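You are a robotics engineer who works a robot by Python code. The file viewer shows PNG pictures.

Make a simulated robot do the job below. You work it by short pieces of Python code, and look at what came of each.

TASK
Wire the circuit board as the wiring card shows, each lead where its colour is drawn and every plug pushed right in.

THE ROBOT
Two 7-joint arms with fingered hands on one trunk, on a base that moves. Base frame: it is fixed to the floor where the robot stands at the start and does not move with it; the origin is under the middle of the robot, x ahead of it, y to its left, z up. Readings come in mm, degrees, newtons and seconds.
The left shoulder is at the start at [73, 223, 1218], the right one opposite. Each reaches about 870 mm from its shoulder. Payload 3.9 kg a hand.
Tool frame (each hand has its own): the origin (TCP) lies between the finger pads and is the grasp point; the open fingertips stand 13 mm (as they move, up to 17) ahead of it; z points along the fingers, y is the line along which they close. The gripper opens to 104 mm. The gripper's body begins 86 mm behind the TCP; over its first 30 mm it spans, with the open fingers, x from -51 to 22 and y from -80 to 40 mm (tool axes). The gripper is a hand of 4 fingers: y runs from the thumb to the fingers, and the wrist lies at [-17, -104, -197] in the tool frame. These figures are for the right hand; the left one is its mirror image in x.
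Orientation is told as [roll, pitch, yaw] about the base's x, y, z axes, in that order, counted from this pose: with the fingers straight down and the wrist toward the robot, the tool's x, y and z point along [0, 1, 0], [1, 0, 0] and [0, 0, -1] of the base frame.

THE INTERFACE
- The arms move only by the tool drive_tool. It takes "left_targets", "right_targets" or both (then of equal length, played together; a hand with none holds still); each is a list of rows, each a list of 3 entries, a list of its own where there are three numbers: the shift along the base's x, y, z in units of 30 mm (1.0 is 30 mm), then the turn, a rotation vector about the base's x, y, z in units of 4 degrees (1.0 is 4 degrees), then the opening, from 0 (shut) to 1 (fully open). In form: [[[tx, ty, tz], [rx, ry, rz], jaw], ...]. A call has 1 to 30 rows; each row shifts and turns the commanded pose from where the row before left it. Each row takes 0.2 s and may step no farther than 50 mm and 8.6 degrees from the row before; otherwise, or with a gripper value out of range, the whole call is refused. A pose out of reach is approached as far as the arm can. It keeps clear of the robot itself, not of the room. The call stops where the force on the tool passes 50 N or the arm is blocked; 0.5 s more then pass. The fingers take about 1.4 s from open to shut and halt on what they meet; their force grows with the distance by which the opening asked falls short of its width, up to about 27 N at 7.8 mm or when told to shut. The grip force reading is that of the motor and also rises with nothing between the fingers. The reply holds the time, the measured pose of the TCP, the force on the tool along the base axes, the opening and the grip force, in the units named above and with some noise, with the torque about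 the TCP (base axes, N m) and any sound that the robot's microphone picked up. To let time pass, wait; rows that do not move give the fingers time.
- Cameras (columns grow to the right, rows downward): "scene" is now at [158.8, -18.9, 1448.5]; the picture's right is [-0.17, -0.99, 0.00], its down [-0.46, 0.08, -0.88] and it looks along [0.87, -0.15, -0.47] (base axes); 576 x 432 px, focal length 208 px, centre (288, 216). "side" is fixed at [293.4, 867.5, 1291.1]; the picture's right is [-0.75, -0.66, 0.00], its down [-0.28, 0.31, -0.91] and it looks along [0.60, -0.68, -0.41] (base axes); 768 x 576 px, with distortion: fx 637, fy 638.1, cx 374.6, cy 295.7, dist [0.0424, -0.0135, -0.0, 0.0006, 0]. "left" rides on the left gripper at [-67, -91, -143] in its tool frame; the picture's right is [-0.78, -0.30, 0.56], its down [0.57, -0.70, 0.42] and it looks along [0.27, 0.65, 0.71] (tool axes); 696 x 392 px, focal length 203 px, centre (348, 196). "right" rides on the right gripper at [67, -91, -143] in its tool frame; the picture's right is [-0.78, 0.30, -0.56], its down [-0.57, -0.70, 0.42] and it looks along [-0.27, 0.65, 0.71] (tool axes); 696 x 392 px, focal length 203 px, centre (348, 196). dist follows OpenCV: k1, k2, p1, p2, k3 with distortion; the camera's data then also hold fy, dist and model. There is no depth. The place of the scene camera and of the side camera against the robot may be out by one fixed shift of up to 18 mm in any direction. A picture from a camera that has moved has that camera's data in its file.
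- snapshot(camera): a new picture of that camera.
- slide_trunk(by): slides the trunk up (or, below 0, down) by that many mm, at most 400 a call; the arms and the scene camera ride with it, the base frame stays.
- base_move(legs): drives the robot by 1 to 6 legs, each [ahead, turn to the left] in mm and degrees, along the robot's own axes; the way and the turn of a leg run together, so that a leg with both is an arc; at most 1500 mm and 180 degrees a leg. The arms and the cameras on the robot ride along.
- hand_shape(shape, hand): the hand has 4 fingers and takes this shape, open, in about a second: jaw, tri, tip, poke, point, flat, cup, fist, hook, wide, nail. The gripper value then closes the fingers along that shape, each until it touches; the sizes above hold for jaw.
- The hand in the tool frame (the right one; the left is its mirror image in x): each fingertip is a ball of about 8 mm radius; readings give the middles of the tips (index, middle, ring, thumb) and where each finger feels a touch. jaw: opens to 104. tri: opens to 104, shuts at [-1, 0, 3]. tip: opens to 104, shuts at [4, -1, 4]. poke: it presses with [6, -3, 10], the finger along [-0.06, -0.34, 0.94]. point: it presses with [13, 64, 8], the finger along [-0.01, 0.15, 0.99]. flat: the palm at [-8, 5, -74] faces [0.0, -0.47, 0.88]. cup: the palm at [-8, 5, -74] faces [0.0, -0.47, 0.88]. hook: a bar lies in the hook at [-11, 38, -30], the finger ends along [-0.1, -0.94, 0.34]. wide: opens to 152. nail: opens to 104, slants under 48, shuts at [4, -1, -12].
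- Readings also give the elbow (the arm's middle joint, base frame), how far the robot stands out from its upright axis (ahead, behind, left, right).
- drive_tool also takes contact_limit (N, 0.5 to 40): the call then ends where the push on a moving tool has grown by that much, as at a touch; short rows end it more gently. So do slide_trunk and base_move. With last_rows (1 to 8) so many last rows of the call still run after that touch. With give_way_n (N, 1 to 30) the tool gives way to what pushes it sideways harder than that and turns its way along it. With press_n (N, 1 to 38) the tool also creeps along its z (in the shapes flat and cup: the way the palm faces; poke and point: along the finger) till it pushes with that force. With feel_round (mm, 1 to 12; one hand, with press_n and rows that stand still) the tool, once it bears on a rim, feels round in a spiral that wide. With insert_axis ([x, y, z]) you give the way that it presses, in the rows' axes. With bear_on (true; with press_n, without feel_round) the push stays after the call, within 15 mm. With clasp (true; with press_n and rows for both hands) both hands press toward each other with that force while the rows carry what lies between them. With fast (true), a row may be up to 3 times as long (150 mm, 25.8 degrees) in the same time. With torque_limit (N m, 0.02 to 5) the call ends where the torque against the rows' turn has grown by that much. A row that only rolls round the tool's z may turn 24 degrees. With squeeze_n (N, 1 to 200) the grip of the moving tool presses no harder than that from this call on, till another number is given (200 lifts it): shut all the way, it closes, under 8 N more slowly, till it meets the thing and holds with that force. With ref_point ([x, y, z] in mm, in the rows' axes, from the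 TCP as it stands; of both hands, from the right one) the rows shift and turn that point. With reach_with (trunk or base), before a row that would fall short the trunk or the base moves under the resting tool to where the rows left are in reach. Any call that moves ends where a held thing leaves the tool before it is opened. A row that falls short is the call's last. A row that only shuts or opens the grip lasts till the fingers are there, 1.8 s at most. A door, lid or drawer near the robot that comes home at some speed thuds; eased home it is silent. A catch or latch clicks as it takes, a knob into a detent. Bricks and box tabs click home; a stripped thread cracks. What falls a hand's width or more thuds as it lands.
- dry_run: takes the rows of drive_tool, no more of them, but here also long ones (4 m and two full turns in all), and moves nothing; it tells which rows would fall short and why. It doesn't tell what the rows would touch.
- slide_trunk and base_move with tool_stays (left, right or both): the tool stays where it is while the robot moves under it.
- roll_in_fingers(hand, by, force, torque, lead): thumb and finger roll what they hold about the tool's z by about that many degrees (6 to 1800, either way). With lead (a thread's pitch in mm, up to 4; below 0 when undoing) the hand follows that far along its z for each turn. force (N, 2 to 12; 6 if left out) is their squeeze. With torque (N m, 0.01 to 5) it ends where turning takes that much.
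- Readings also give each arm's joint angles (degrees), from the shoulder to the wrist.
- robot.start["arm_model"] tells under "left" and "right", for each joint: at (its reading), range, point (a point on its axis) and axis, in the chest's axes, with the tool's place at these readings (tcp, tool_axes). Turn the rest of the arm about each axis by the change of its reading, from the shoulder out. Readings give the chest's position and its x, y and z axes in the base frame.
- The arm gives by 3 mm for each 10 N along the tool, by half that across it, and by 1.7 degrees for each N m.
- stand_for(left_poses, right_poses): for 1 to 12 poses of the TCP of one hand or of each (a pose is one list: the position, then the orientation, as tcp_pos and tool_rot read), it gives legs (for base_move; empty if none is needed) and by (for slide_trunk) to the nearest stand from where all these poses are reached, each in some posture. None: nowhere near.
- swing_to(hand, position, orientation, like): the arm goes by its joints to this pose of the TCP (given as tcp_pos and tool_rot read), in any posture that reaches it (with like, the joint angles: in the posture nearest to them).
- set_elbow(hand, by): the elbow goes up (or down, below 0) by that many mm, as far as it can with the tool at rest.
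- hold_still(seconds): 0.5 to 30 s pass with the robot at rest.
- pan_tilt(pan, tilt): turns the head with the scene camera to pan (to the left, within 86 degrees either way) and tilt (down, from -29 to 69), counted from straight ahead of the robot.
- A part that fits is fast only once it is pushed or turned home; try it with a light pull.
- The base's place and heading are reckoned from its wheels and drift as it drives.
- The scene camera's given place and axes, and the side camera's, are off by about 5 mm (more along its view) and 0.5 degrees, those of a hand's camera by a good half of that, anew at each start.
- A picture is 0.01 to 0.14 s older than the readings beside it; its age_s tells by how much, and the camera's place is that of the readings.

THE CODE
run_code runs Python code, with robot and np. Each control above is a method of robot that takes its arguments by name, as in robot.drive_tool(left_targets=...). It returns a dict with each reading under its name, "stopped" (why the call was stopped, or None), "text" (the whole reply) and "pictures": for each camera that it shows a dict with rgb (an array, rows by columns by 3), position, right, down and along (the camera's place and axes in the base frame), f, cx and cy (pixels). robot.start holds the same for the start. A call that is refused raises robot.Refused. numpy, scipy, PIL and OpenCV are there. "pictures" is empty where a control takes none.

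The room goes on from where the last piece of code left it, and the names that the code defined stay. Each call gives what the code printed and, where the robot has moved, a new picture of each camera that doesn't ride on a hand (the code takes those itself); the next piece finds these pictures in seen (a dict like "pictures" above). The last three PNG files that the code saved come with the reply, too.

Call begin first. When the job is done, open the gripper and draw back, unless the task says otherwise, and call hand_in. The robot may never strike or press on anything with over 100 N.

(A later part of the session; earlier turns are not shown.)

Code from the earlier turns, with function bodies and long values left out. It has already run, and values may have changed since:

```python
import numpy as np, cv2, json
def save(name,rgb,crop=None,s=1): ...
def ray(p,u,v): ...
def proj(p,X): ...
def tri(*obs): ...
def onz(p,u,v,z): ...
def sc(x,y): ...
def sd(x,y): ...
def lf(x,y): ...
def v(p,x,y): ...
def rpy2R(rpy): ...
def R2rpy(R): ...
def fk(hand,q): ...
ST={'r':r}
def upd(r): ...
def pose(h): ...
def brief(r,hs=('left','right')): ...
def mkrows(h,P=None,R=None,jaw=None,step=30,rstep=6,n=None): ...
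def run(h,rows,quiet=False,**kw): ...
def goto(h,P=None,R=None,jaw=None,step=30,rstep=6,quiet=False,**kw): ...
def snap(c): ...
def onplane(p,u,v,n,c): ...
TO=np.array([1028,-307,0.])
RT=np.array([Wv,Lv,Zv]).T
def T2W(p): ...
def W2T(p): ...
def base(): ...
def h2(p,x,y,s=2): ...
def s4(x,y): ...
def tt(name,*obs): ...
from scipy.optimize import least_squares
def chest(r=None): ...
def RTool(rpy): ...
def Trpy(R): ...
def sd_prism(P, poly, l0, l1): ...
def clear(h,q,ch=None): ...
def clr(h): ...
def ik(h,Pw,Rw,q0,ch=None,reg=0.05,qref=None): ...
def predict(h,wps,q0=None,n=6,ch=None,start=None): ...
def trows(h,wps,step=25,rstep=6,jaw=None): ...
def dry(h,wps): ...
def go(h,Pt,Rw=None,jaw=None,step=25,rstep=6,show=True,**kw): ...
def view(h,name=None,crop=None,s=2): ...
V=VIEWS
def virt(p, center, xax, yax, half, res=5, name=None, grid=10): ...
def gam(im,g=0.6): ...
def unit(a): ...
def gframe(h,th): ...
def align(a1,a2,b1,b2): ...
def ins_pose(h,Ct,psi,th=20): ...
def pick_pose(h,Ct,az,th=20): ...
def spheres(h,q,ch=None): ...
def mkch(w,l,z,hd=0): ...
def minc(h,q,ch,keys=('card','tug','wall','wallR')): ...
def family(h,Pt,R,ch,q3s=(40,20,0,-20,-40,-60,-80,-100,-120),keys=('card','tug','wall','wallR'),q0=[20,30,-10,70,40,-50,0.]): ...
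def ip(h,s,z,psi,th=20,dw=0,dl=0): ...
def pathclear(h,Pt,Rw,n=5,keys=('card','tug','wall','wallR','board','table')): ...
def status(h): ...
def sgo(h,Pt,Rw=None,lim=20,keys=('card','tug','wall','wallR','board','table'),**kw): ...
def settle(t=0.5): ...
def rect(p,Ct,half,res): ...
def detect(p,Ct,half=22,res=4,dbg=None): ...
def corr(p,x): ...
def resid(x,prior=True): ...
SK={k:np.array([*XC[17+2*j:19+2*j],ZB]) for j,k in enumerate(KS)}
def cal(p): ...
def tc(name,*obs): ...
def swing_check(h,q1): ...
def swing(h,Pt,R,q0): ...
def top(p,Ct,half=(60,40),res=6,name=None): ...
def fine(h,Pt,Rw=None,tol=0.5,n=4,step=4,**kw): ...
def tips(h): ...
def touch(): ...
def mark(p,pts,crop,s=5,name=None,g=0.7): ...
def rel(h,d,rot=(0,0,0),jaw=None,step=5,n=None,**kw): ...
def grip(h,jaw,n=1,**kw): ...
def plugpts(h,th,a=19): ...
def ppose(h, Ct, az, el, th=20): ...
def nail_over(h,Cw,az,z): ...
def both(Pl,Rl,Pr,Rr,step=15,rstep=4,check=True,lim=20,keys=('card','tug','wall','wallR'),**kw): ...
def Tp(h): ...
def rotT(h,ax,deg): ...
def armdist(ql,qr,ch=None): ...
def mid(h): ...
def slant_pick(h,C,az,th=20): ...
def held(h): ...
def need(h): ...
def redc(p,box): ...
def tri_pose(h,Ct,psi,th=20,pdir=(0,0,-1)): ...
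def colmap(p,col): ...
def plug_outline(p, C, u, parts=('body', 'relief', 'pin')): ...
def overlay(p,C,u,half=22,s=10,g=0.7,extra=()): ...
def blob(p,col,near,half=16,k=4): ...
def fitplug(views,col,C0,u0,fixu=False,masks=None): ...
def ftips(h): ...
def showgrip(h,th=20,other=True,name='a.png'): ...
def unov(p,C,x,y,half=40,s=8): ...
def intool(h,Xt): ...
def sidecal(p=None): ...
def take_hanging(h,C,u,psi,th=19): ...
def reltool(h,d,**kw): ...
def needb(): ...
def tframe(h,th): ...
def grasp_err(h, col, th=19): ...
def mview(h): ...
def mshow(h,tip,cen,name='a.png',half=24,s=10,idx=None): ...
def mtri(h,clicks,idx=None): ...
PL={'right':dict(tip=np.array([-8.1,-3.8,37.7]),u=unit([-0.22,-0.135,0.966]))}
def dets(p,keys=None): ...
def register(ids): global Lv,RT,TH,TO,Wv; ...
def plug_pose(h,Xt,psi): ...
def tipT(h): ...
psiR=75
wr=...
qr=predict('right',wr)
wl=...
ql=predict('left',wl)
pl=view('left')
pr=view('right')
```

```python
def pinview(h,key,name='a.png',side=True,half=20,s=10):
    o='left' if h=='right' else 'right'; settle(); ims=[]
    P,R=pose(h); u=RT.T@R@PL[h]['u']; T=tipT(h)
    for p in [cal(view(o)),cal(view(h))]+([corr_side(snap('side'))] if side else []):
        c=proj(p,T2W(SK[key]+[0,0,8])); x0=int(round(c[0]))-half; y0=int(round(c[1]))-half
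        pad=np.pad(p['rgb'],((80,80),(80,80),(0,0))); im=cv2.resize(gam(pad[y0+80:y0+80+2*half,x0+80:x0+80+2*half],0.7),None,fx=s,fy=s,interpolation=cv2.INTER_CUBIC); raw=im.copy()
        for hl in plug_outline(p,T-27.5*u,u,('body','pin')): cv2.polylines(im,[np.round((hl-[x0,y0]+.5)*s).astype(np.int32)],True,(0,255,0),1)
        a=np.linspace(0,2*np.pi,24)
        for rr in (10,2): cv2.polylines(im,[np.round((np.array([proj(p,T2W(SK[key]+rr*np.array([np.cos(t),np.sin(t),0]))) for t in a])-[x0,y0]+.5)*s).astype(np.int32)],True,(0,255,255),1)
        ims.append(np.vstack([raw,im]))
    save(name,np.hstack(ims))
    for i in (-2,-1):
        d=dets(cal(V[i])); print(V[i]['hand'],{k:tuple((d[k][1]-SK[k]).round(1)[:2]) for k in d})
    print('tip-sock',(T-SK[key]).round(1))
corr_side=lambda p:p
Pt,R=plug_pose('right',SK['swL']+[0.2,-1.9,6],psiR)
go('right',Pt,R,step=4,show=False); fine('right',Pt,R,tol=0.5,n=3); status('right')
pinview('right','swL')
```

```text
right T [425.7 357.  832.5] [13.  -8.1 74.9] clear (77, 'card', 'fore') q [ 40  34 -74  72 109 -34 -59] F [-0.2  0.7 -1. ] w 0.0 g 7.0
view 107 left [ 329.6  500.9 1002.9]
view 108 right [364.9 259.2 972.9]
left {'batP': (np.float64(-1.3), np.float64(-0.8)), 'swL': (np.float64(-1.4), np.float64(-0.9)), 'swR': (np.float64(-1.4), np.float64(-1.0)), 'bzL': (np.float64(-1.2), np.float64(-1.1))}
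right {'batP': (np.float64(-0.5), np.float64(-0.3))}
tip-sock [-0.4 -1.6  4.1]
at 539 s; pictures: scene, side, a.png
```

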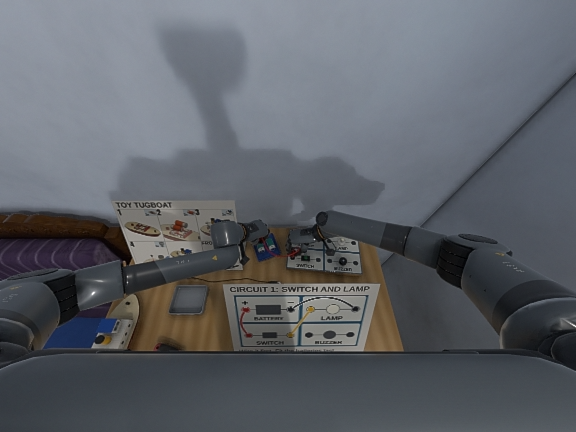

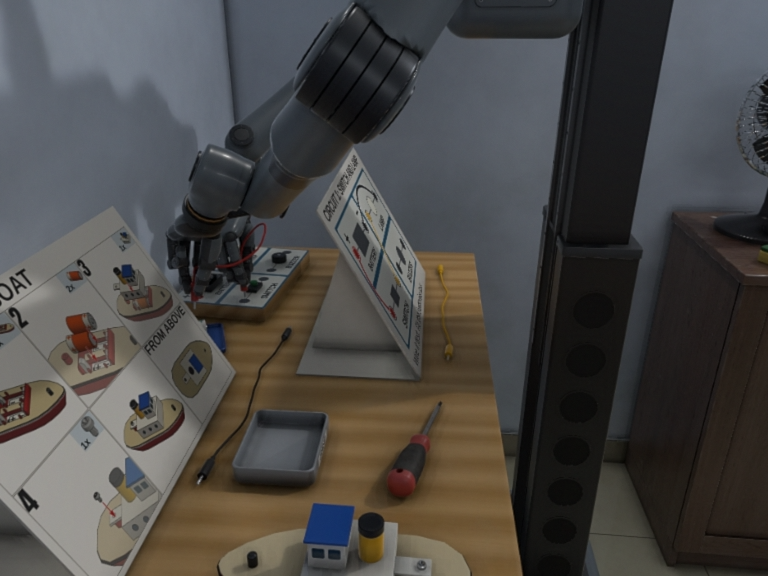

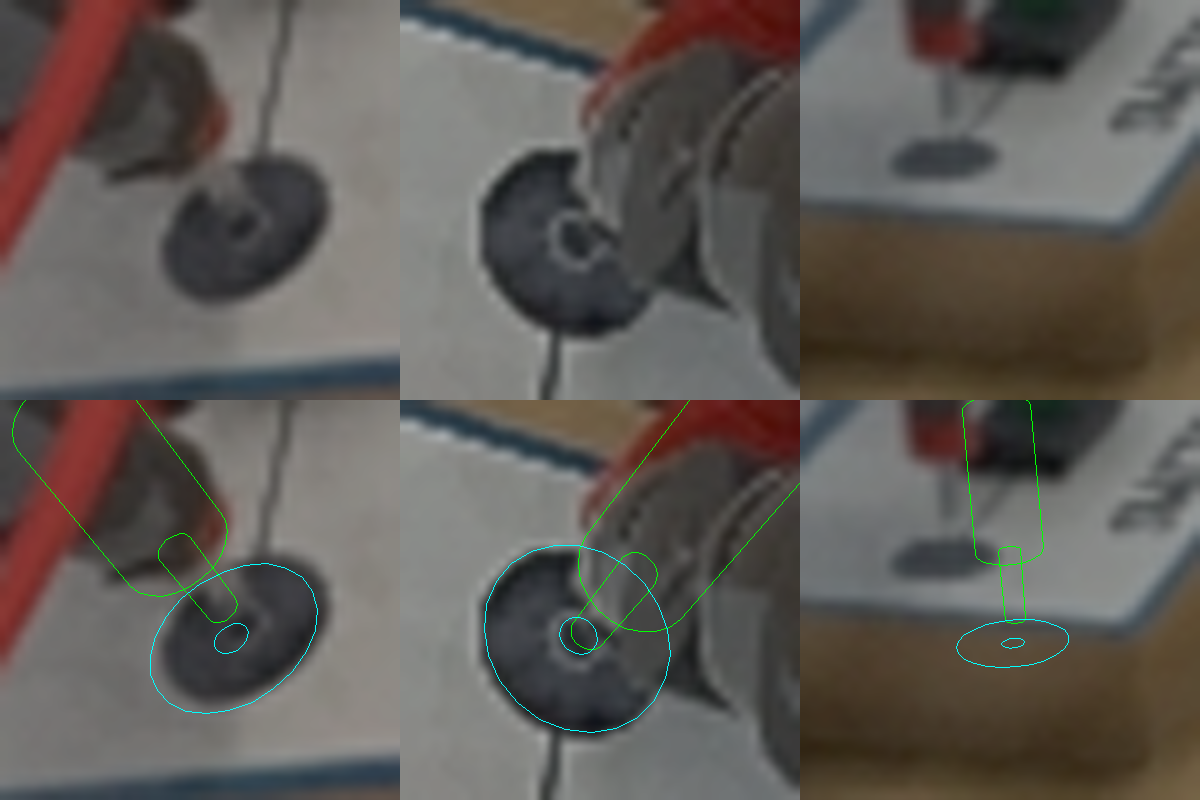

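```python
corr_side=lambda p:sidecal(p)
def rep(h,key):
    r=ST['r']; print('tip-sock',(tipT(h)-SK[key]).round(1),'F',(RT.T@np.array(r.get(h+'_mean force',r[h+'_ft_force']))).round(1),'g',r[h+'_finger_force'],'w',r[h+'_width'],r[h+'_touch'])
r=rel('right',[0.6,0,-10],step=0.7,contact_limit=2); rep('right','swL')
pinview('right','swL'); rep('right','swL')
```

```text
stop: stopped in row 14 (right hand): the force on the tool changed by as much as was asked; the commanded pose now 
tip-sock [ 1.3 -4.  -4.2] F [-0.1  0.9 -0.3] g 6.9 w 0.0 [[4.4, 5.4, 3.6], [-6.4, 0.9, 4.6], None, [-1.2, -3.5, 3.2]]
view 109 left [ 329.6  500.9 1003. ]
view 110 right [365.6 257.  964.1]
left {'batP': (np.float64(-1.2), np.float64(-0.9)), 'swR': (np.float64(-1.4), np.float64(-1.1)), 'bzL': (np.float64(-1.2), np.float64(-1.2))}
right {}
tip-sock [ 1.3 -3.9 -4.2]
tip-sock [ 1.3 -3.9 -4.2] F [ 0.   0.3 -0.5] g 6.9 w 0.0 [[4.1, 5.7, 3.2], [-5.6, 0.8, 5.0], None, [-1.0, -3.4, 3.0]]
at 543 s; pictures: scene, side, a.png
```

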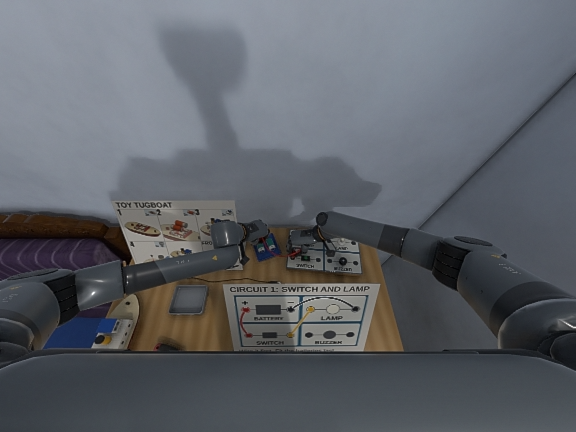

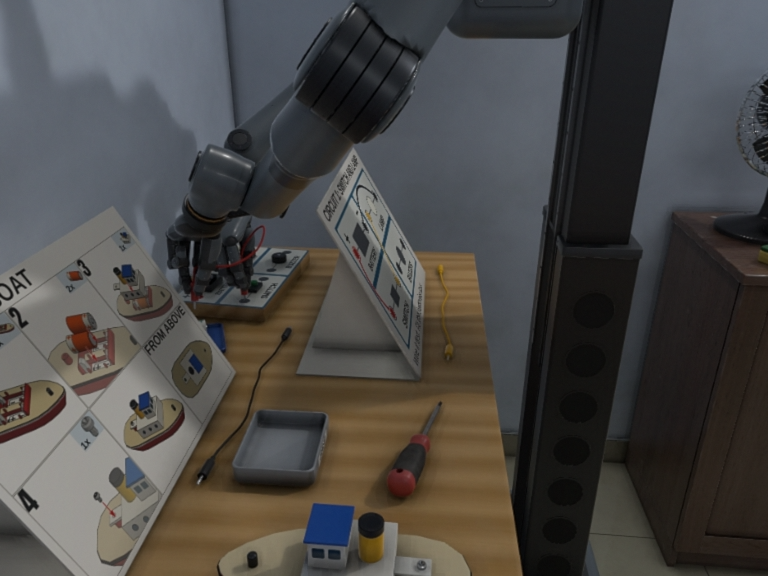

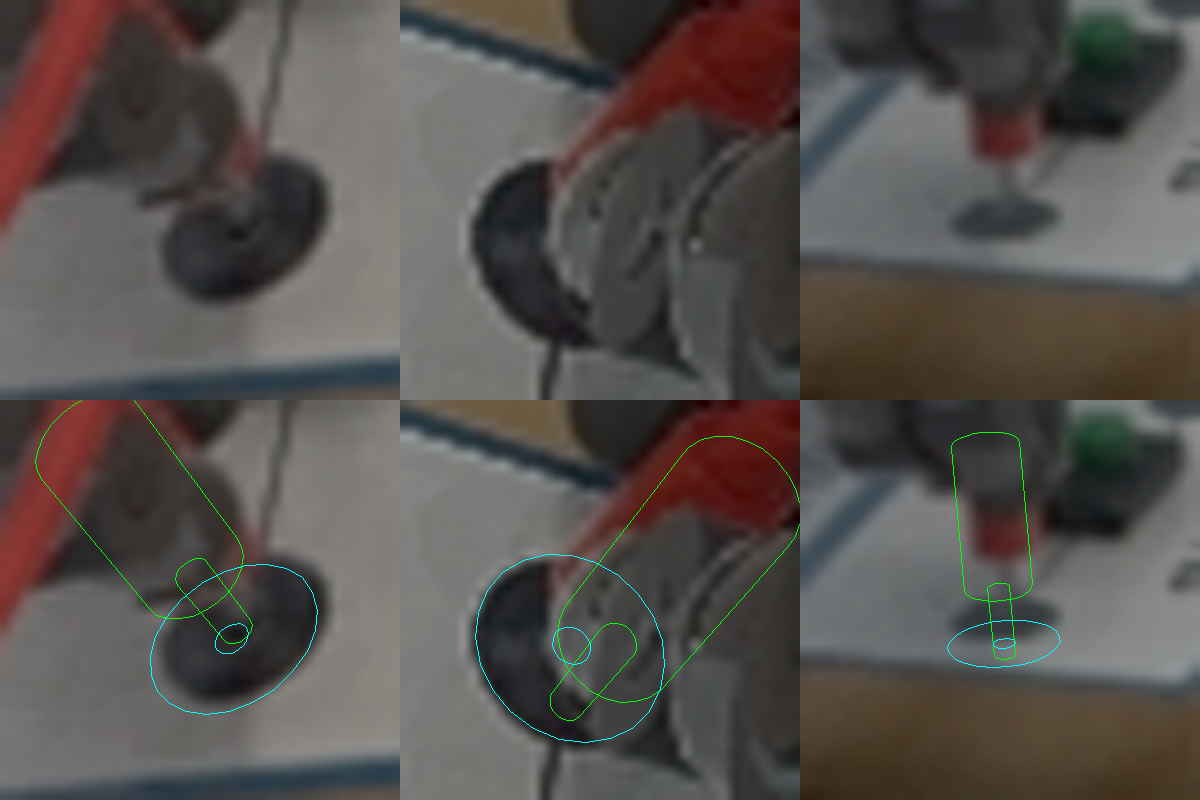

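```python
rel('right',[0,0,2.5],step=1.3); rep('right','swL')
rel('right',[-0.5,2.6,0],step=1); rep('right','swL')
pinview('right','swL'); rep('right','swL')
```

```text
tip-sock [ 0.8 -3.  -2.8] F [ 0.2 -0.3 -0.6] g 6.5 w 0.0 [[4.4, 5.7, 4.9], [-5.7, 1.5, 3.3], None, [-0.8, -3.4, 2.8]]
tip-sock [ 0.9  0.6 -2.3] F [-0.6  0.7  0.4] g 7.1 w 0.0 [[4.0, 5.3, 4.7], [-5.7, 1.1, 4.2], None, [-1.4, -3.0, 3.8]]
view 111 left [ 329.6  500.9 1003. ]
view 112 right [367.1 259.1 966.5]
left {'batP': (np.float64(-1.2), np.float64(-0.8)), 'swL': (np.float64(-1.3), np.float64(-0.9)), 'swR': (np.float64(-1.3), np.float64(-1.0)), 'bzL': (np.float64(-1.1), np.float64(-1.1))}
right {'batP': (np.float64(1.0), np.float64(-1.3))}
tip-sock [ 1.   0.4 -2.3]
tip-sock [ 1.   0.4 -2.3] F [-0.2 -0.1 -0.1] g 7.4 w 0.0 [[3.4, 5.6, 4.8], [-5.3, 1.2, 4.3], None, [-0.9, -3.0, 3.0]]
at 545 s; pictures: scene, side, a.png
```

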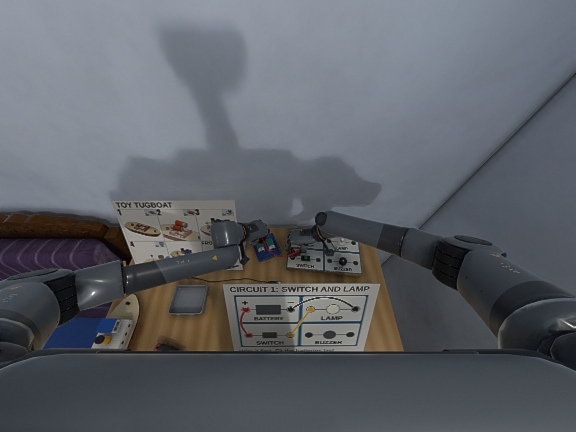

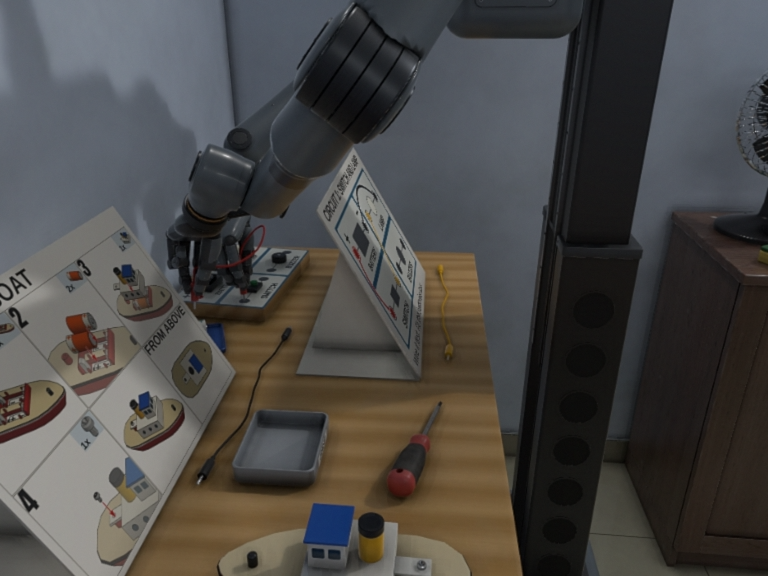

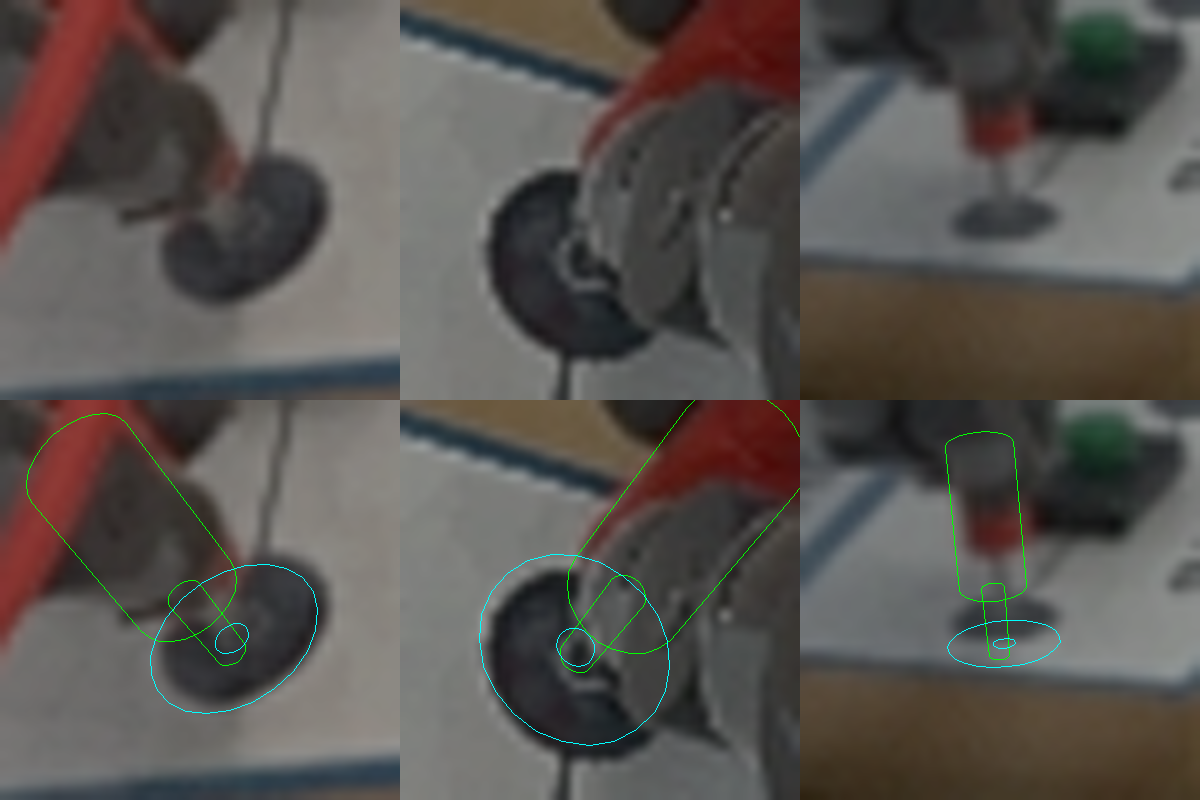

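```python
r=rel('right',[-0.6,-0.4,-6],step=0.6,contact_limit=2); rep('right','swL')
pinview('right','swL'); rep('right','swL')
```

```text
stop: stopped in row 8 (right hand): the force on the tool changed by as much as was asked; the commanded pose now l
tip-sock [-0.1  0.4 -3.3] F [-0.1 -0.5  0.9] g 8.2 w 0.0 [[4.0, 5.8, 3.1], [-6.1, 1.1, 2.3], None, [-0.8, -2.8, 2.3]]
view 113 left [ 329.6  500.9 1003. ]
view 114 right [364.7 259.6 965.4]
left {'batP': (np.float64(-1.1), np.float64(-0.8)), 'swL': (np.float64(-1.3), np.float64(-1.0)), 'swR': (np.float64(-1.3), np.float64(-1.1)), 'bzL': (np.float64(-1.1), np.float64(-1.2))}
right {'batP': (np.float64(0.2), np.float64(-0.4))}
tip-sock [ 0.1  0.2 -3.4]
tip-sock [ 0.1  0.2 -3.4] F [-0.5  0.2  1. ] g 7.3 w 0.0 [[4.2, 5.4, 4.2], [-6.3, 1.1, 3.0], None, [-0.2, -2.5, 2.9]]
at 548 s; pictures: scene, side, a.png
```

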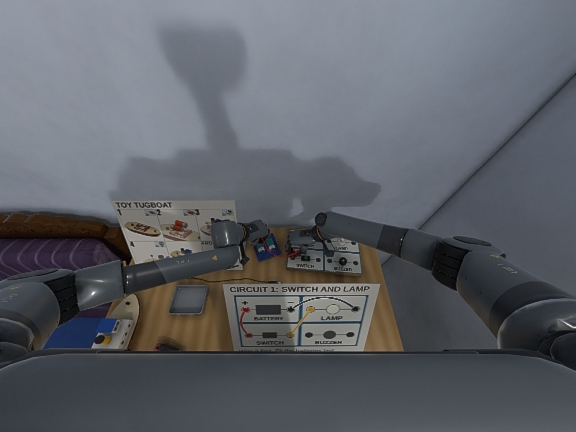

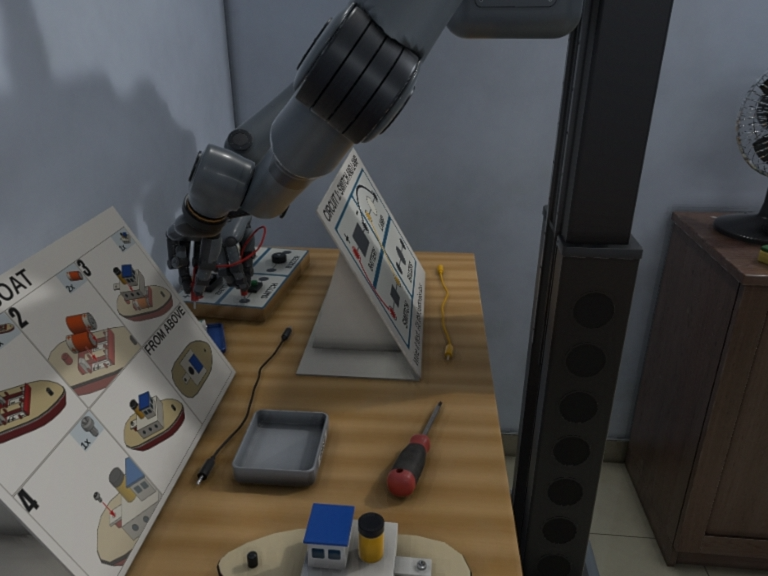

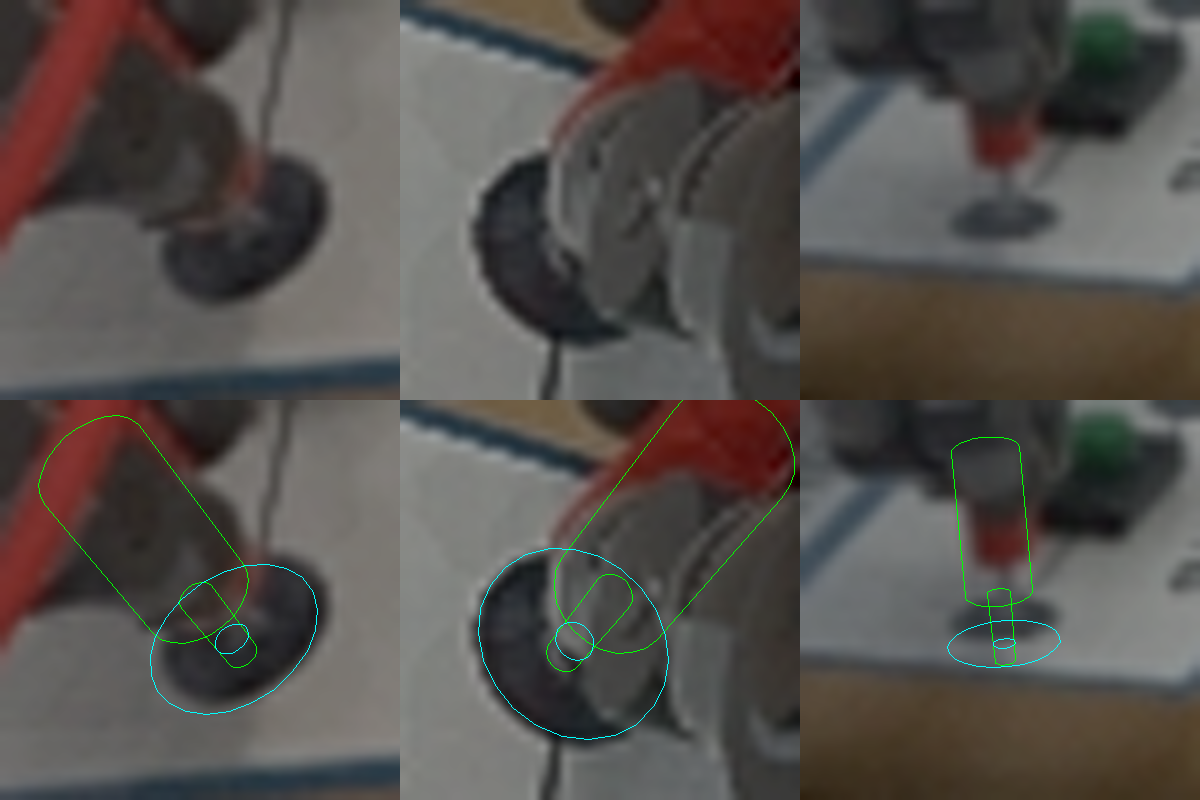

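```python
for i in range(3):
    r=rel('right',[0,0,-1.5],step=0.75); settle(); rep('right','swL')
    if (RT.T@np.array(ST['r']['right_mean force']))[2]>6: break
pinview('right','swL'); rep('right','swL')
```

```text
tip-sock [-0.8  1.7 -4.3] F [-0.1  0.1  3.6] g 9.6 w 0.0 [[4.5, 5.9, 4.4], [-5.4, 1.4, 2.1], None, [0.1, -3.3, 2.9]]
tip-sock [-0.7  2.2 -4.8] F [-0.2 -0.6  7. ] g 9.7 w 0.0 [[4.5, 6.4, 3.7], [-6.0, 1.9, 0.5], None, [-0.3, -2.0, 2.6]]
view 115 left [ 329.   500.8 1003.2]
view 116 right [366.1 259.2 963.4]
left {'batP': (np.float64(-1.2), np.float64(-0.8)), 'swR': (np.float64(-1.3), np.float64(-1.0)), 'bzL': (np.float64(-1.0), np.float64(-1.1))}
right {'batP': (np.float64(0.9), np.float64(-2.1))}
tip-sock [-0.7  2.2 -4.8]
tip-sock [-0.7  2.2 -4.8] F [ 0.1 -0.1  6.7] g 9.8 w 0.0 [[3.9, 6.9, 3.1], [-4.7, 1.3, 1.0], None, [-0.1, -1.1, 2.8]]
at 551 s; pictures: scene, side, a.png
```

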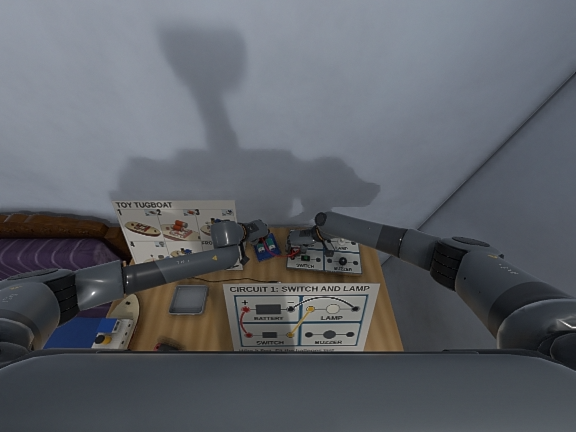

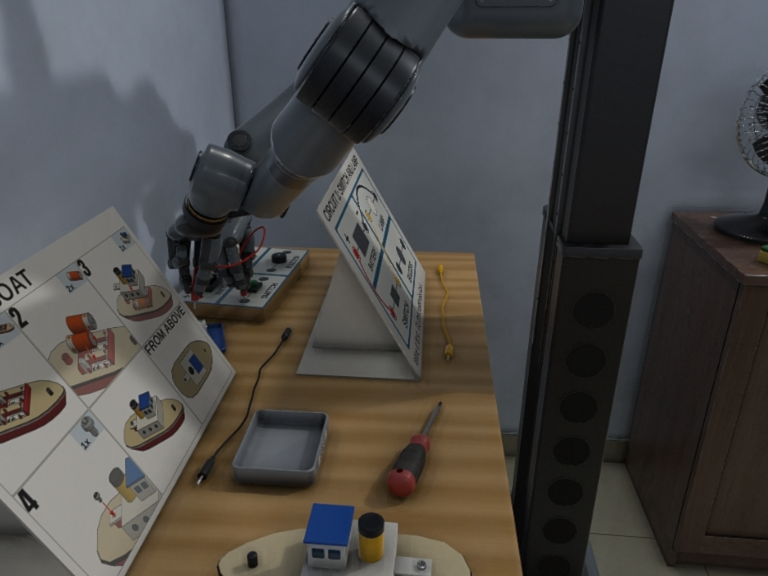

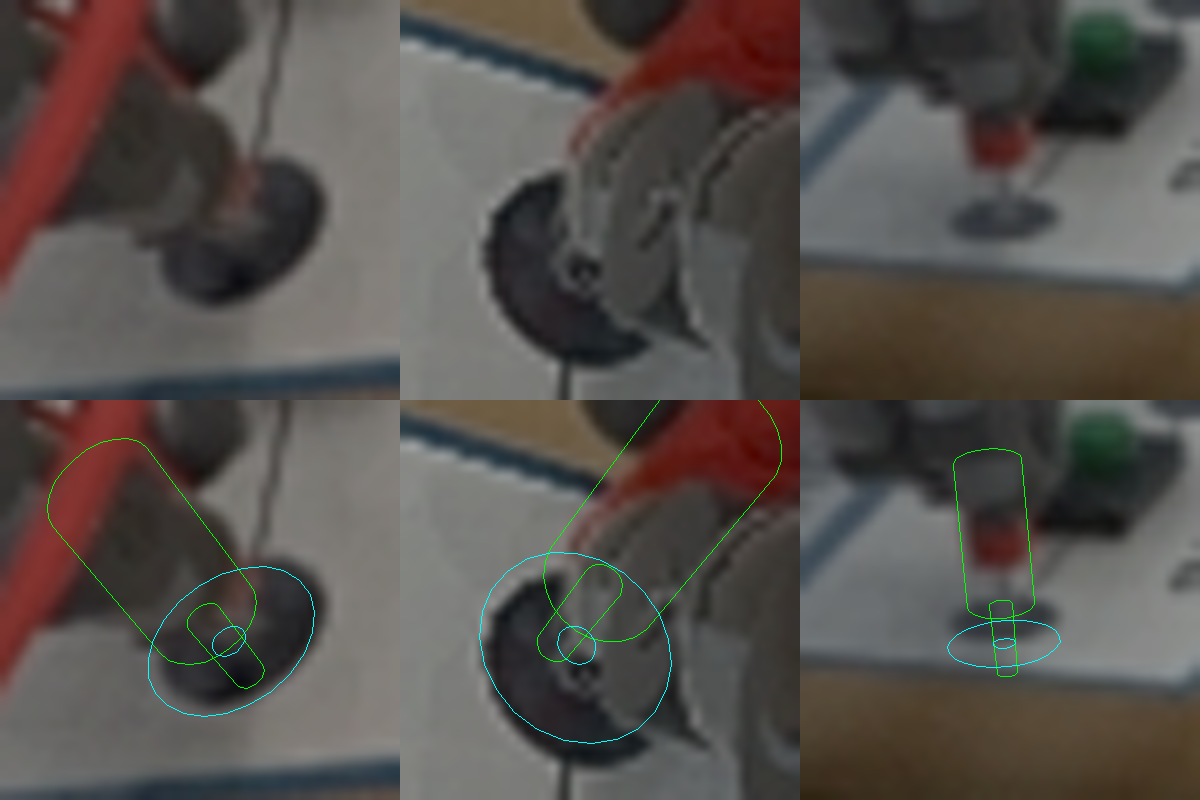

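```python
def avg(c,n=6):
    ps=[snap(c) for i in range(n)]; p=dict(ps[0]); p['rgb']=np.mean([q['rgb'].astype('f4') for q in ps],axis=0).round().astype('u1'); p['hand']=c
    if c in('left','right'):
        p['tcp'],p['R']=pose(c); V.append(p); return cal(p)
    return sidecal(p)
def zoom(p,X,half=12,s=22,lo=None):
    c=proj(p,T2W(X)); x0=int(round(c[0]))-half; y0=int(round(c[1]))-half
    pad=np.pad(p['rgb'],((80,80),(80,80),(0,0)))[y0+80:y0+80+2*half,x0+80:x0+80+2*half].astype('f4')
    a,b=np.percentile(pad,0.5),np.percentile(pad,99.5); pad=np.clip((pad-a)/(b-a),0,1)**0.75*255
    im=np.clip(cv2.resize(pad,None,fx=s,fy=s,interpolation=cv2.INTER_LANCZOS4),0,255).astype('u1')
    return im,(x0,y0,s)
t0=ST['r']['time_s']
A=[avg(c) for c in ('left','right','side')]
Z=[zoom(p,SK['swL']+[0,0,4]) for p in A]
save('a.png',np.hstack([z[0] for z in Z])); print([z[1] for z in Z]); settle(); print(ST['r']['time_s']-t0); rep('right','swL')
```

```text
[(421, 130, 22), (321, 240, 22), (232, 289, 22)]
0.5
tip-sock [-0.7  2.2 -4.8] F [ 0.1 -0.6  6.4] g 9.8 w 0.0 [[3.7, 6.8, 2.8], [-5.4, 2.3, 1.6], None, [0.3, -1.8, 2.9]]
at 551 s; pictures: scene, side, a.png
```

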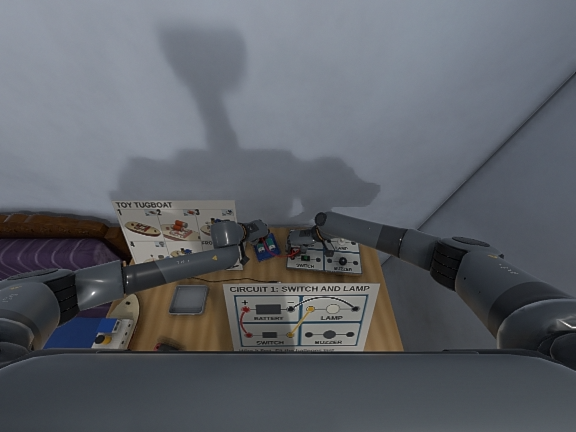

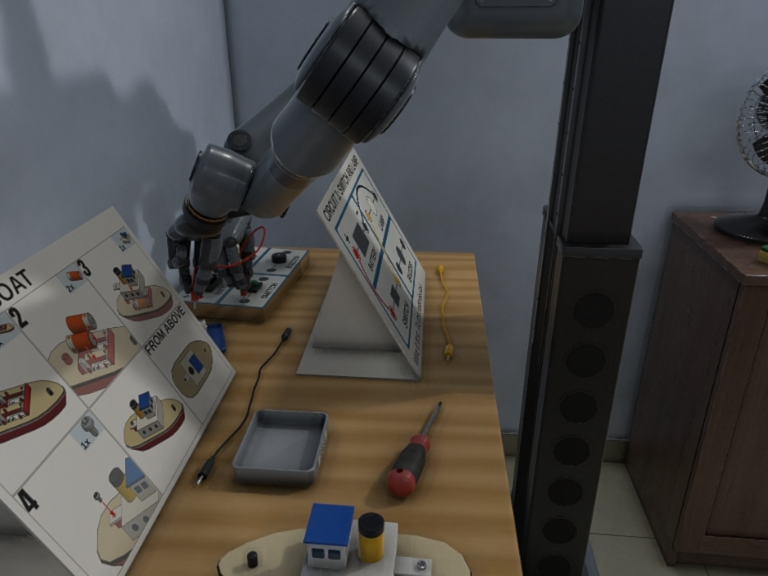

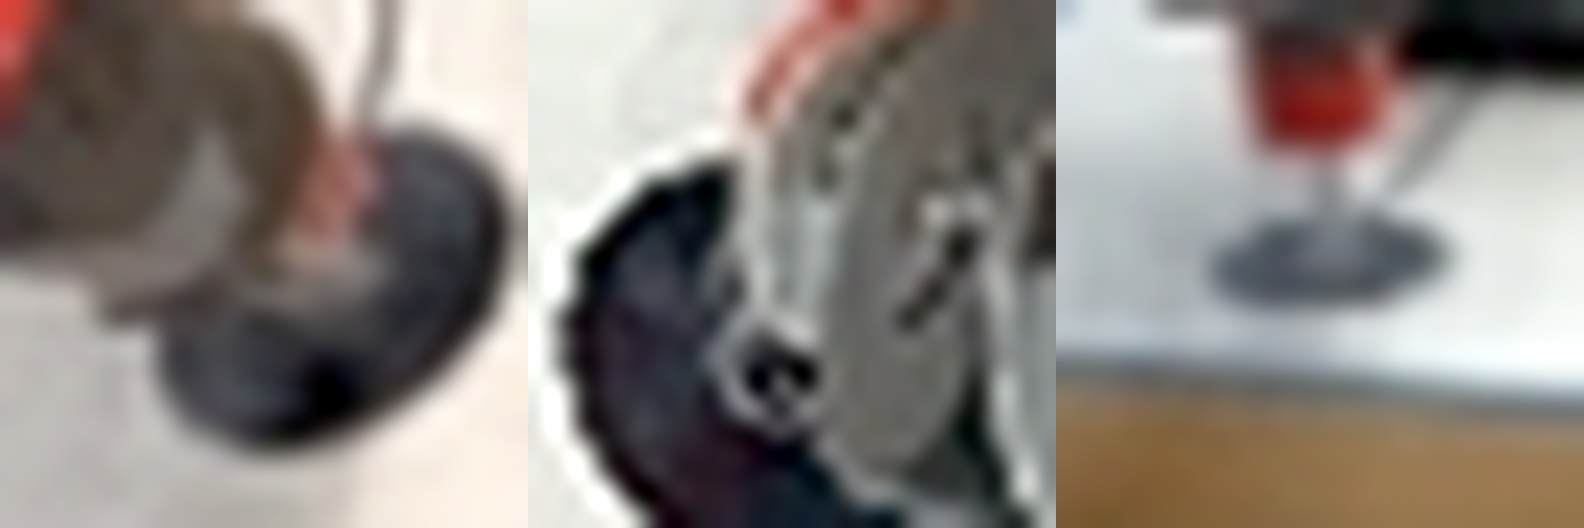

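```python
from scipy.ndimage import map_coordinates as mcoord
def disc(p,Ct,r0=10.0,red=False):
    # centre of a partly hidden socket disc on the board plane (table frame)
    res=4;half=22; im,ok=rect(p,Ct,half,res); g=im[...,1].astype('f4'); c0=half*res
    hi=np.percentile(g[ok],88); c=np.array([c0,c0],float); n=0
    for it in range(4):
        span=(4.5,3,2,2)[it]; rs=np.arange(r0-span-1,r0+span+1,0.1)*res; pts=[]
        for a in np.radians(np.arange(0,360,4)):
            xs=c[0]+rs*np.cos(a); ys=c[1]+rs*np.sin(a); pr_=mcoord(g,[ys,xs],order=1,mode='nearest')
            a0=pr_[:8].mean(); a1=pr_[-8:].mean()
            if a1<0.72*hi or a0>0.55*a1: continue
            i=np.argmax(pr_>(a0+a1)/2); pts.append((xs[i],ys[i]))
        if len(pts)<15: return None
        pts=np.array(pts); s=least_squares(lambda x:np.hypot(*(pts-x).T)-r0*res,c,loss='cauchy',f_scale=1); c=s.x; n=int((abs(s.fun)<1.5).sum())
    return np.array(Ct)+np.array([-(c[1]-c0)/res,-(c[0]-c0)/res,0]),n
def holeoff(h,key,p):
    # where the modelled tip is against the hole as the hand's own camera sees it
    X,n=disc(p,SK[key]); T=RT.T@(p['tcp']+p['R']@PL[h]['tip']-TO); return (T-X).round(2),n,proj(p,T2W(X)).round(1)
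for i in (106,108,110,112,114,116): print(i,holeoff('right','swL',cal(V[i])), disc(cal(V[i-1]),SK['swL'])[0]-SK['swL'])
rel('right',[0,0,4],step=1.3); settle(); rep('right','swL')
p=cal(view('right')); print(holeoff('right','swL',p))
```

```text
106 (array([ 1.48,  1.2 , 25.48]), 85, array([320.3, 267.5])) [-1.47423447 -0.87034567  0.        ]
108 (array([ 0.05, -0.9 ,  4.09]), 56, array([328.9, 258.6])) [-1.39920838 -0.95716517  0.        ]
110 (array([ 1.54, -3.22, -4.21]), 40, array([331.4, 252.6])) [-1.37511509 -0.99467615  0.        ]
112 (array([ 0.06,  1.91, -2.31]), 45, array([329.8, 256.8])) [-1.30250983 -0.96261533  0.        ]
114 (array([ 0.4 ,  0.84, -3.41]), 38, array([331.6, 256.1])) [-1.34078615 -1.01337027  0.        ]
116 (array([-1.51,  4.4 , -4.8 ]), 39, array([331.8, 256.2])) [-1.2777237  -1.05142293  0.        ]
tip-sock [-0.  -1.  -3.7] F [ 0.2 -0.  -0.3] g 7.5 w 0.0 [[4.2, 6.9, 4.0], [-6.3, 0.8, 4.6], None, [0.5, -2.3, 2.8]]
view 119 right [365.6 259.4 964.2]
(array([-0.31,  1.05, -3.71]), 39, array([331.6, 256.3]))
at 553 s; pictures: scene, side
```

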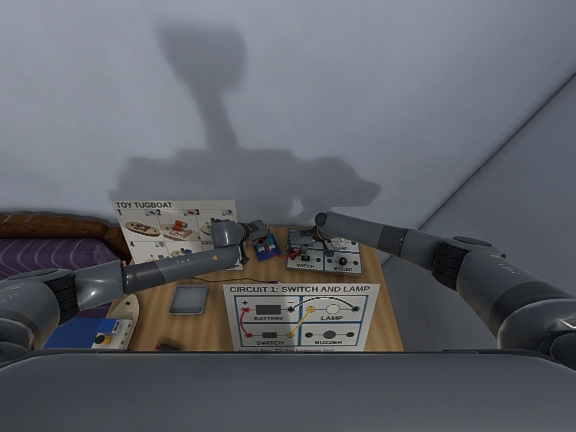

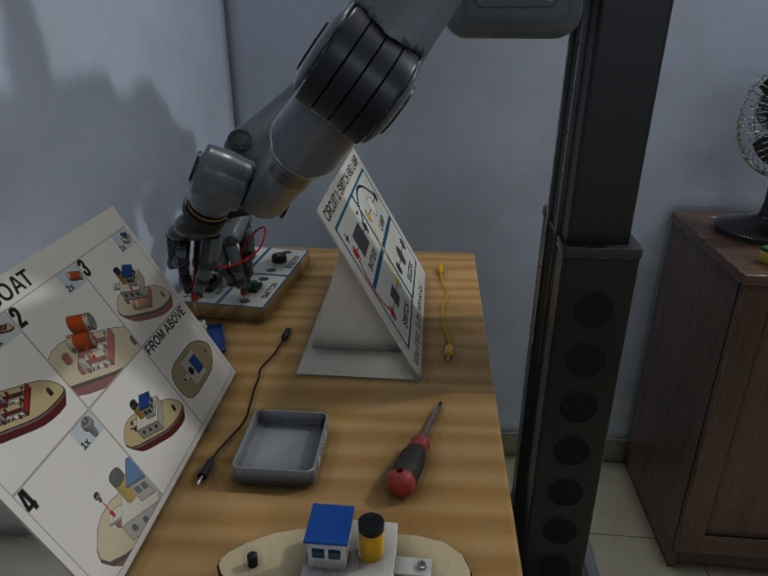

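```python
def ho(h,key):
    p=dict(snap(h)); p['hand']=h; p['tcp'],p['R']=pose(h); V.append(p); return holeoff(h,key,cal(p))
def servo(h,key,tg,z,n=5,tol=0.45):
    for i in range(n):
        settle(); o,k,px=ho(h,key); d=np.r_[tg,z]-o; print('  off',o,k,px)
        if np.hypot(*d[:2])<tol and abs(d[2])<1.0: break
        rel(h,d*0.8,step=1)
    return o
rel('right',[0,0,2.5],step=1.3)
servo('right','swL',[0.9,-0.9],-1.2)
r=rel('right',[0,0,-6],step=0.6,contact_limit=2); settle(); rep('right','swL'); print(ho('right','swL'))
A=[avg(c,3) for c in ('left','right','side')]
Z=[zoom(p,SK['swL']+[0,0,4]) for p in A]
save('a.png',np.hstack([z[0] for z in Z])); print([z[1] for z in Z])
```

```text
off [-0.82  2.29 -2.31] 42 [330.7 256.9]
  off [ 0.37 -1.72 -0.91] 44 [330.  254.6]
  off [ 1.74 -0.57  0.79] 47 [328.8 255.2]
  off [ 0.36 -0.94 -2.11] 43 [330.2 254.5]
  off [ 1.31 -1.53 -1.71] 44 [329.6 254.7]
tip-sock [ 1.9 -2.9 -5.8] F [ 0.3 -0.8  0.6] g 7.2 w 0.0 [[3.8, 6.8, 4.4], [-6.4, 0.2, 5.8], None, [-1.0, -3.8, 3.3]]
(array([ 2.4 , -0.91, -5.81]), 41, array([331. , 252.5]))
[(421, 130, 22), (321, 237, 22), (232, 289, 22)]
at 562 s; pictures: scene, side, a.png
```

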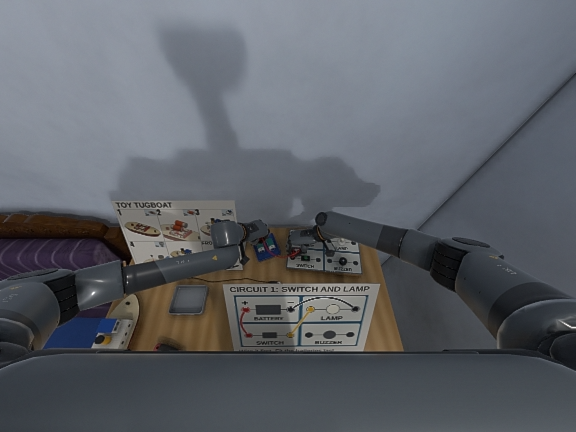

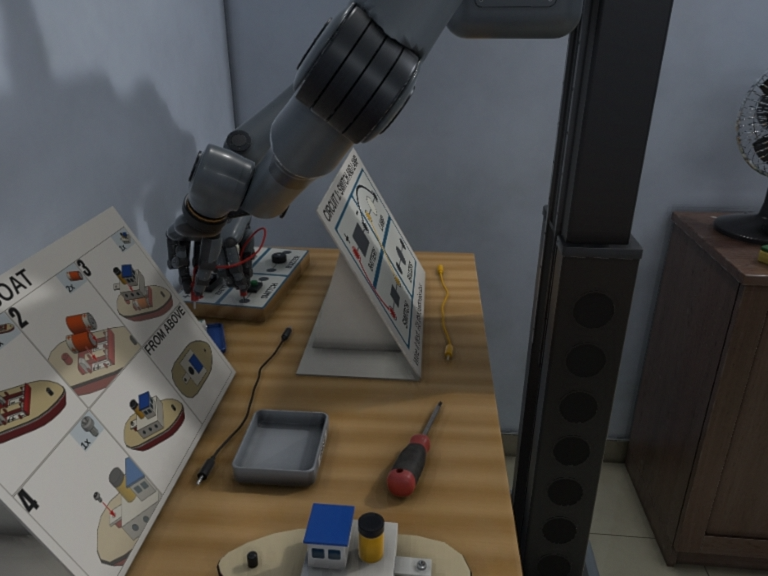

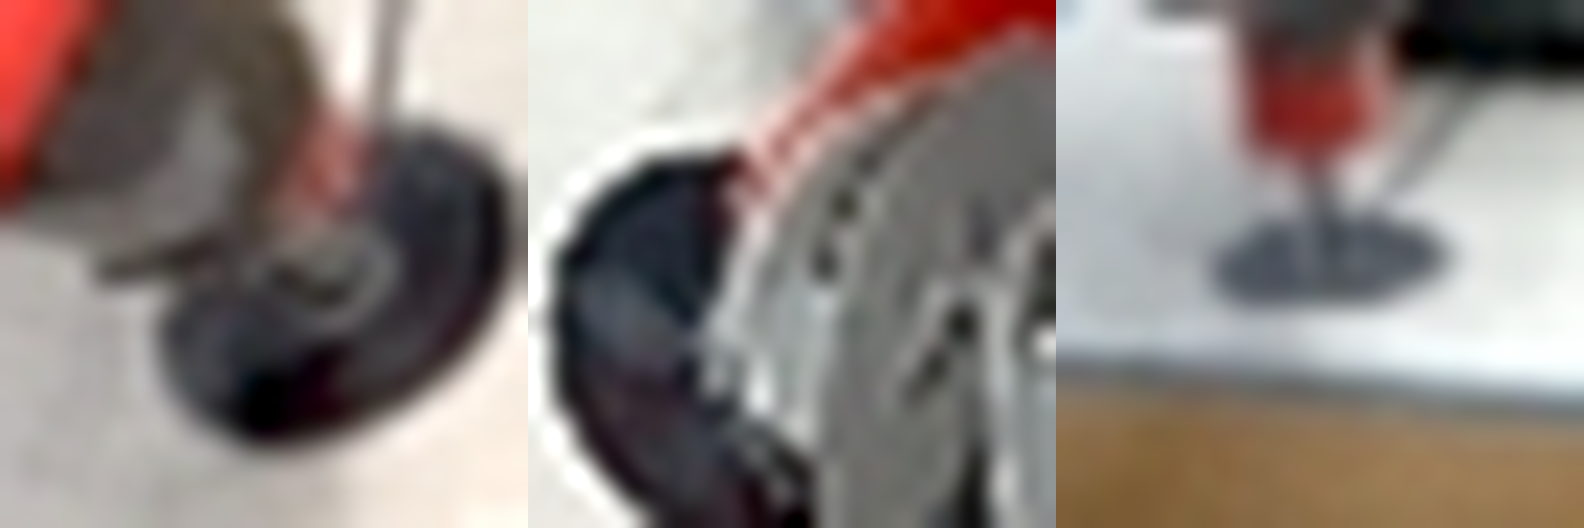

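```python
def Ft(h): return RT.T@np.array(ST['r'][h+'_mean force'])
def z3(key,name='a.png',n=3,dz=4,half=12,s=22):
    A=[avg(c,n) for c in ('left','right','side')]
    Z=[zoom(p,SK[key]+[0,0,dz],half,s) for p in A]
    save(name,np.hstack([z[0] for z in Z])); return A
for i in range(5):
    r=rel('right',[-0.2,0.1,-1.5],step=0.75); settle(); rep('right','swL')
    if Ft('right')[2]>7: break
print(ho('right','swL')); A=z3('swL')
```

```text
tip-sock [ 2.  -1.4 -8.2] F [ 1.3 -0.7  2. ] g 9.9 w 0.0 [[4.2, 6.6, 3.9], [-6.3, 0.5, 6.1], None, [-0.9, -2.8, 2.7]]
tip-sock [ 1.3 -1.1 -7.7] F [ 1.3 -1.7  2.5] g 10.3 w 0.0 [[3.7, 7.4, 3.1], [-5.4, 0.0, 7.5], None, [0.2, -3.1, 2.6]]
tip-sock [  2.3  -1.8 -11.4] F [ 1.3 -1.5  1.9] g 10.0 w 0.0 [[3.6, 7.7, 2.7], [-6.3, -0.4, 6.9], None, [-0.2, -2.9, 3.2]]
tip-sock [  1.1  -2.5 -11.3] F [ 2.  -1.7  2.8] g 10.3 w 0.0 [[4.0, 6.4, 3.7], [-6.8, 0.5, 6.7], None, [0.4, -2.7, 3.4]]
tip-sock [  1.5  -1.8 -12.3] F [ 2.  -2.   3.9] g 9.6 w 0.0 [[4.3, 6.9, 3.0], [-6.0, 1.0, 6.7], None, [-0.8, -3.7, 3.5]]
Traceback (most recent call last):
  File "code107", line 10, in <module>
    print(ho('right','swL')); A=z3('swL')
          ~~^^^^^^^^^^^^^^^
  File "code106", line 3, in ho
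    p=dict(snap(h)); p['hand']=h; p['tcp'],p['R']=pose(h); V.append(p); return holeoff(h,key,cal(p))
                                                                               ~~~~~~~^^^^^^^^^^^^^^
  File "code105", line 19, in holeoff
    X,n=disc(p,SK[key]); T=RT.T@(p['tcp']+p['R']@PL[h]['tip']-TO); return (T-X).round(2),n,proj(p,T2W(X)).round(1)
    ^^^
TypeError: cannot unpack non-iterable NoneType object
at 569 s; pictures: scene, side
```

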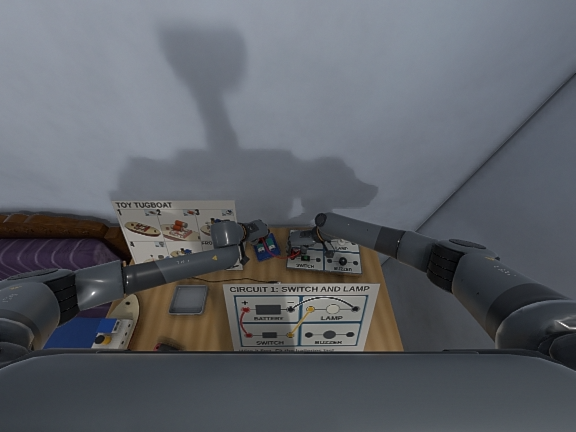

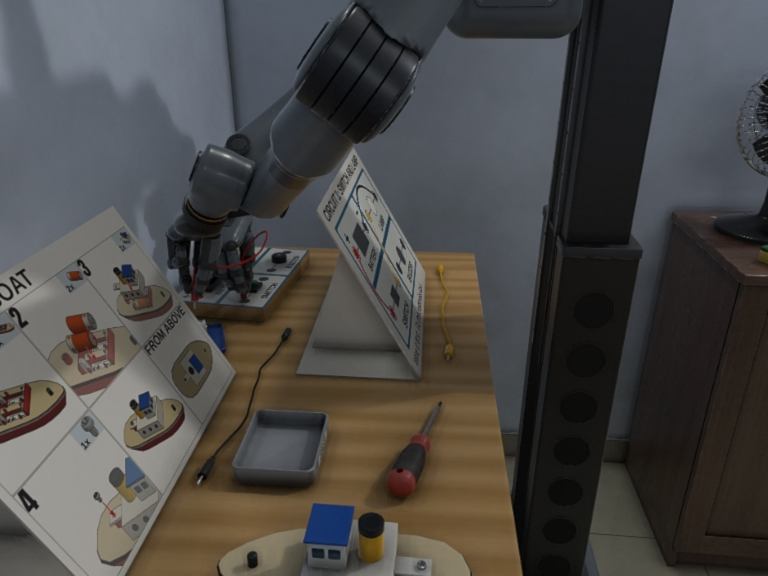

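```python
def pushin(h,key,n=8,fmax=10,dz=1.5,k=0.35):
    for i in range(n):
        F=Ft(h); lat=np.clip(F[:2]*k,-0.8,0.8)
        r=rel(h,[lat[0],lat[1],-dz],step=0.8); settle(); rep(h,key)
        if Ft(h)[2]>fmax or not held(h): break
settle(); pushin('right','swL',n=7,fmax=9)
A=z3('swL',half=16,s=16)
```

```text
tip-sock [  1.5  -1.2 -14.3] F [ 0.3 -3.   6.9] g 9.8 w 0.0 [[4.2, 7.7, 3.0], [-6.5, 0.4, 5.9], None, [-2.0, -3.0, 4.2]]
tip-sock [  1.7  -1.7 -14.2] F [-0.7 -2.6  8.6] g 9.9 w 0.0 [[3.8, 7.2, 3.9], [-5.6, 0.3, 6.0], None, [-0.9, -2.6, 2.8]]
tip-sock [  1.3  -2.5 -14.2] F [ 0.3 -2.6  8.3] g 9.8 w 0.0 [[3.7, 7.1, 3.4], [-5.9, 0.4, 6.2], None, [-0.9, -2.3, 3.3]]
  >> heard: snap
tip-sock [  1.7  -1.8 -17.8] F [ 0.2 -0.9  6. ] g 9.7 w 0.0 [[3.7, 6.7, 2.7], [-6.4, 0.2, 6.0], None, [-1.2, -3.1, 3.4]]
tip-sock [  1.2  -3.6 -18.5] F [-0.4 -0.4  6.1] g 9.8 w 0.0 [[3.7, 7.0, 2.4], [-6.4, 0.7, 5.9], None, [-0.9, -3.1, 3.5]]
tip-sock [  0.7  -1.9 -18.3] F [-0.9  0.2  8.3] g 10.5 w 0.0 [[3.6, 7.2, 2.9], [-5.4, 1.0, 5.0], None, [-1.6, -2.2, 3.9]]
tip-sock [  1.2  -3.5 -18.9] F [-0.   0.1 10.6] g 10.2 w 0.0 [[4.3, 7.1, 4.0], [-6.0, 0.8, 5.9], None, [-0.5, -2.2, 3.6]]
at 578 s; pictures: scene, side, a.png
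```

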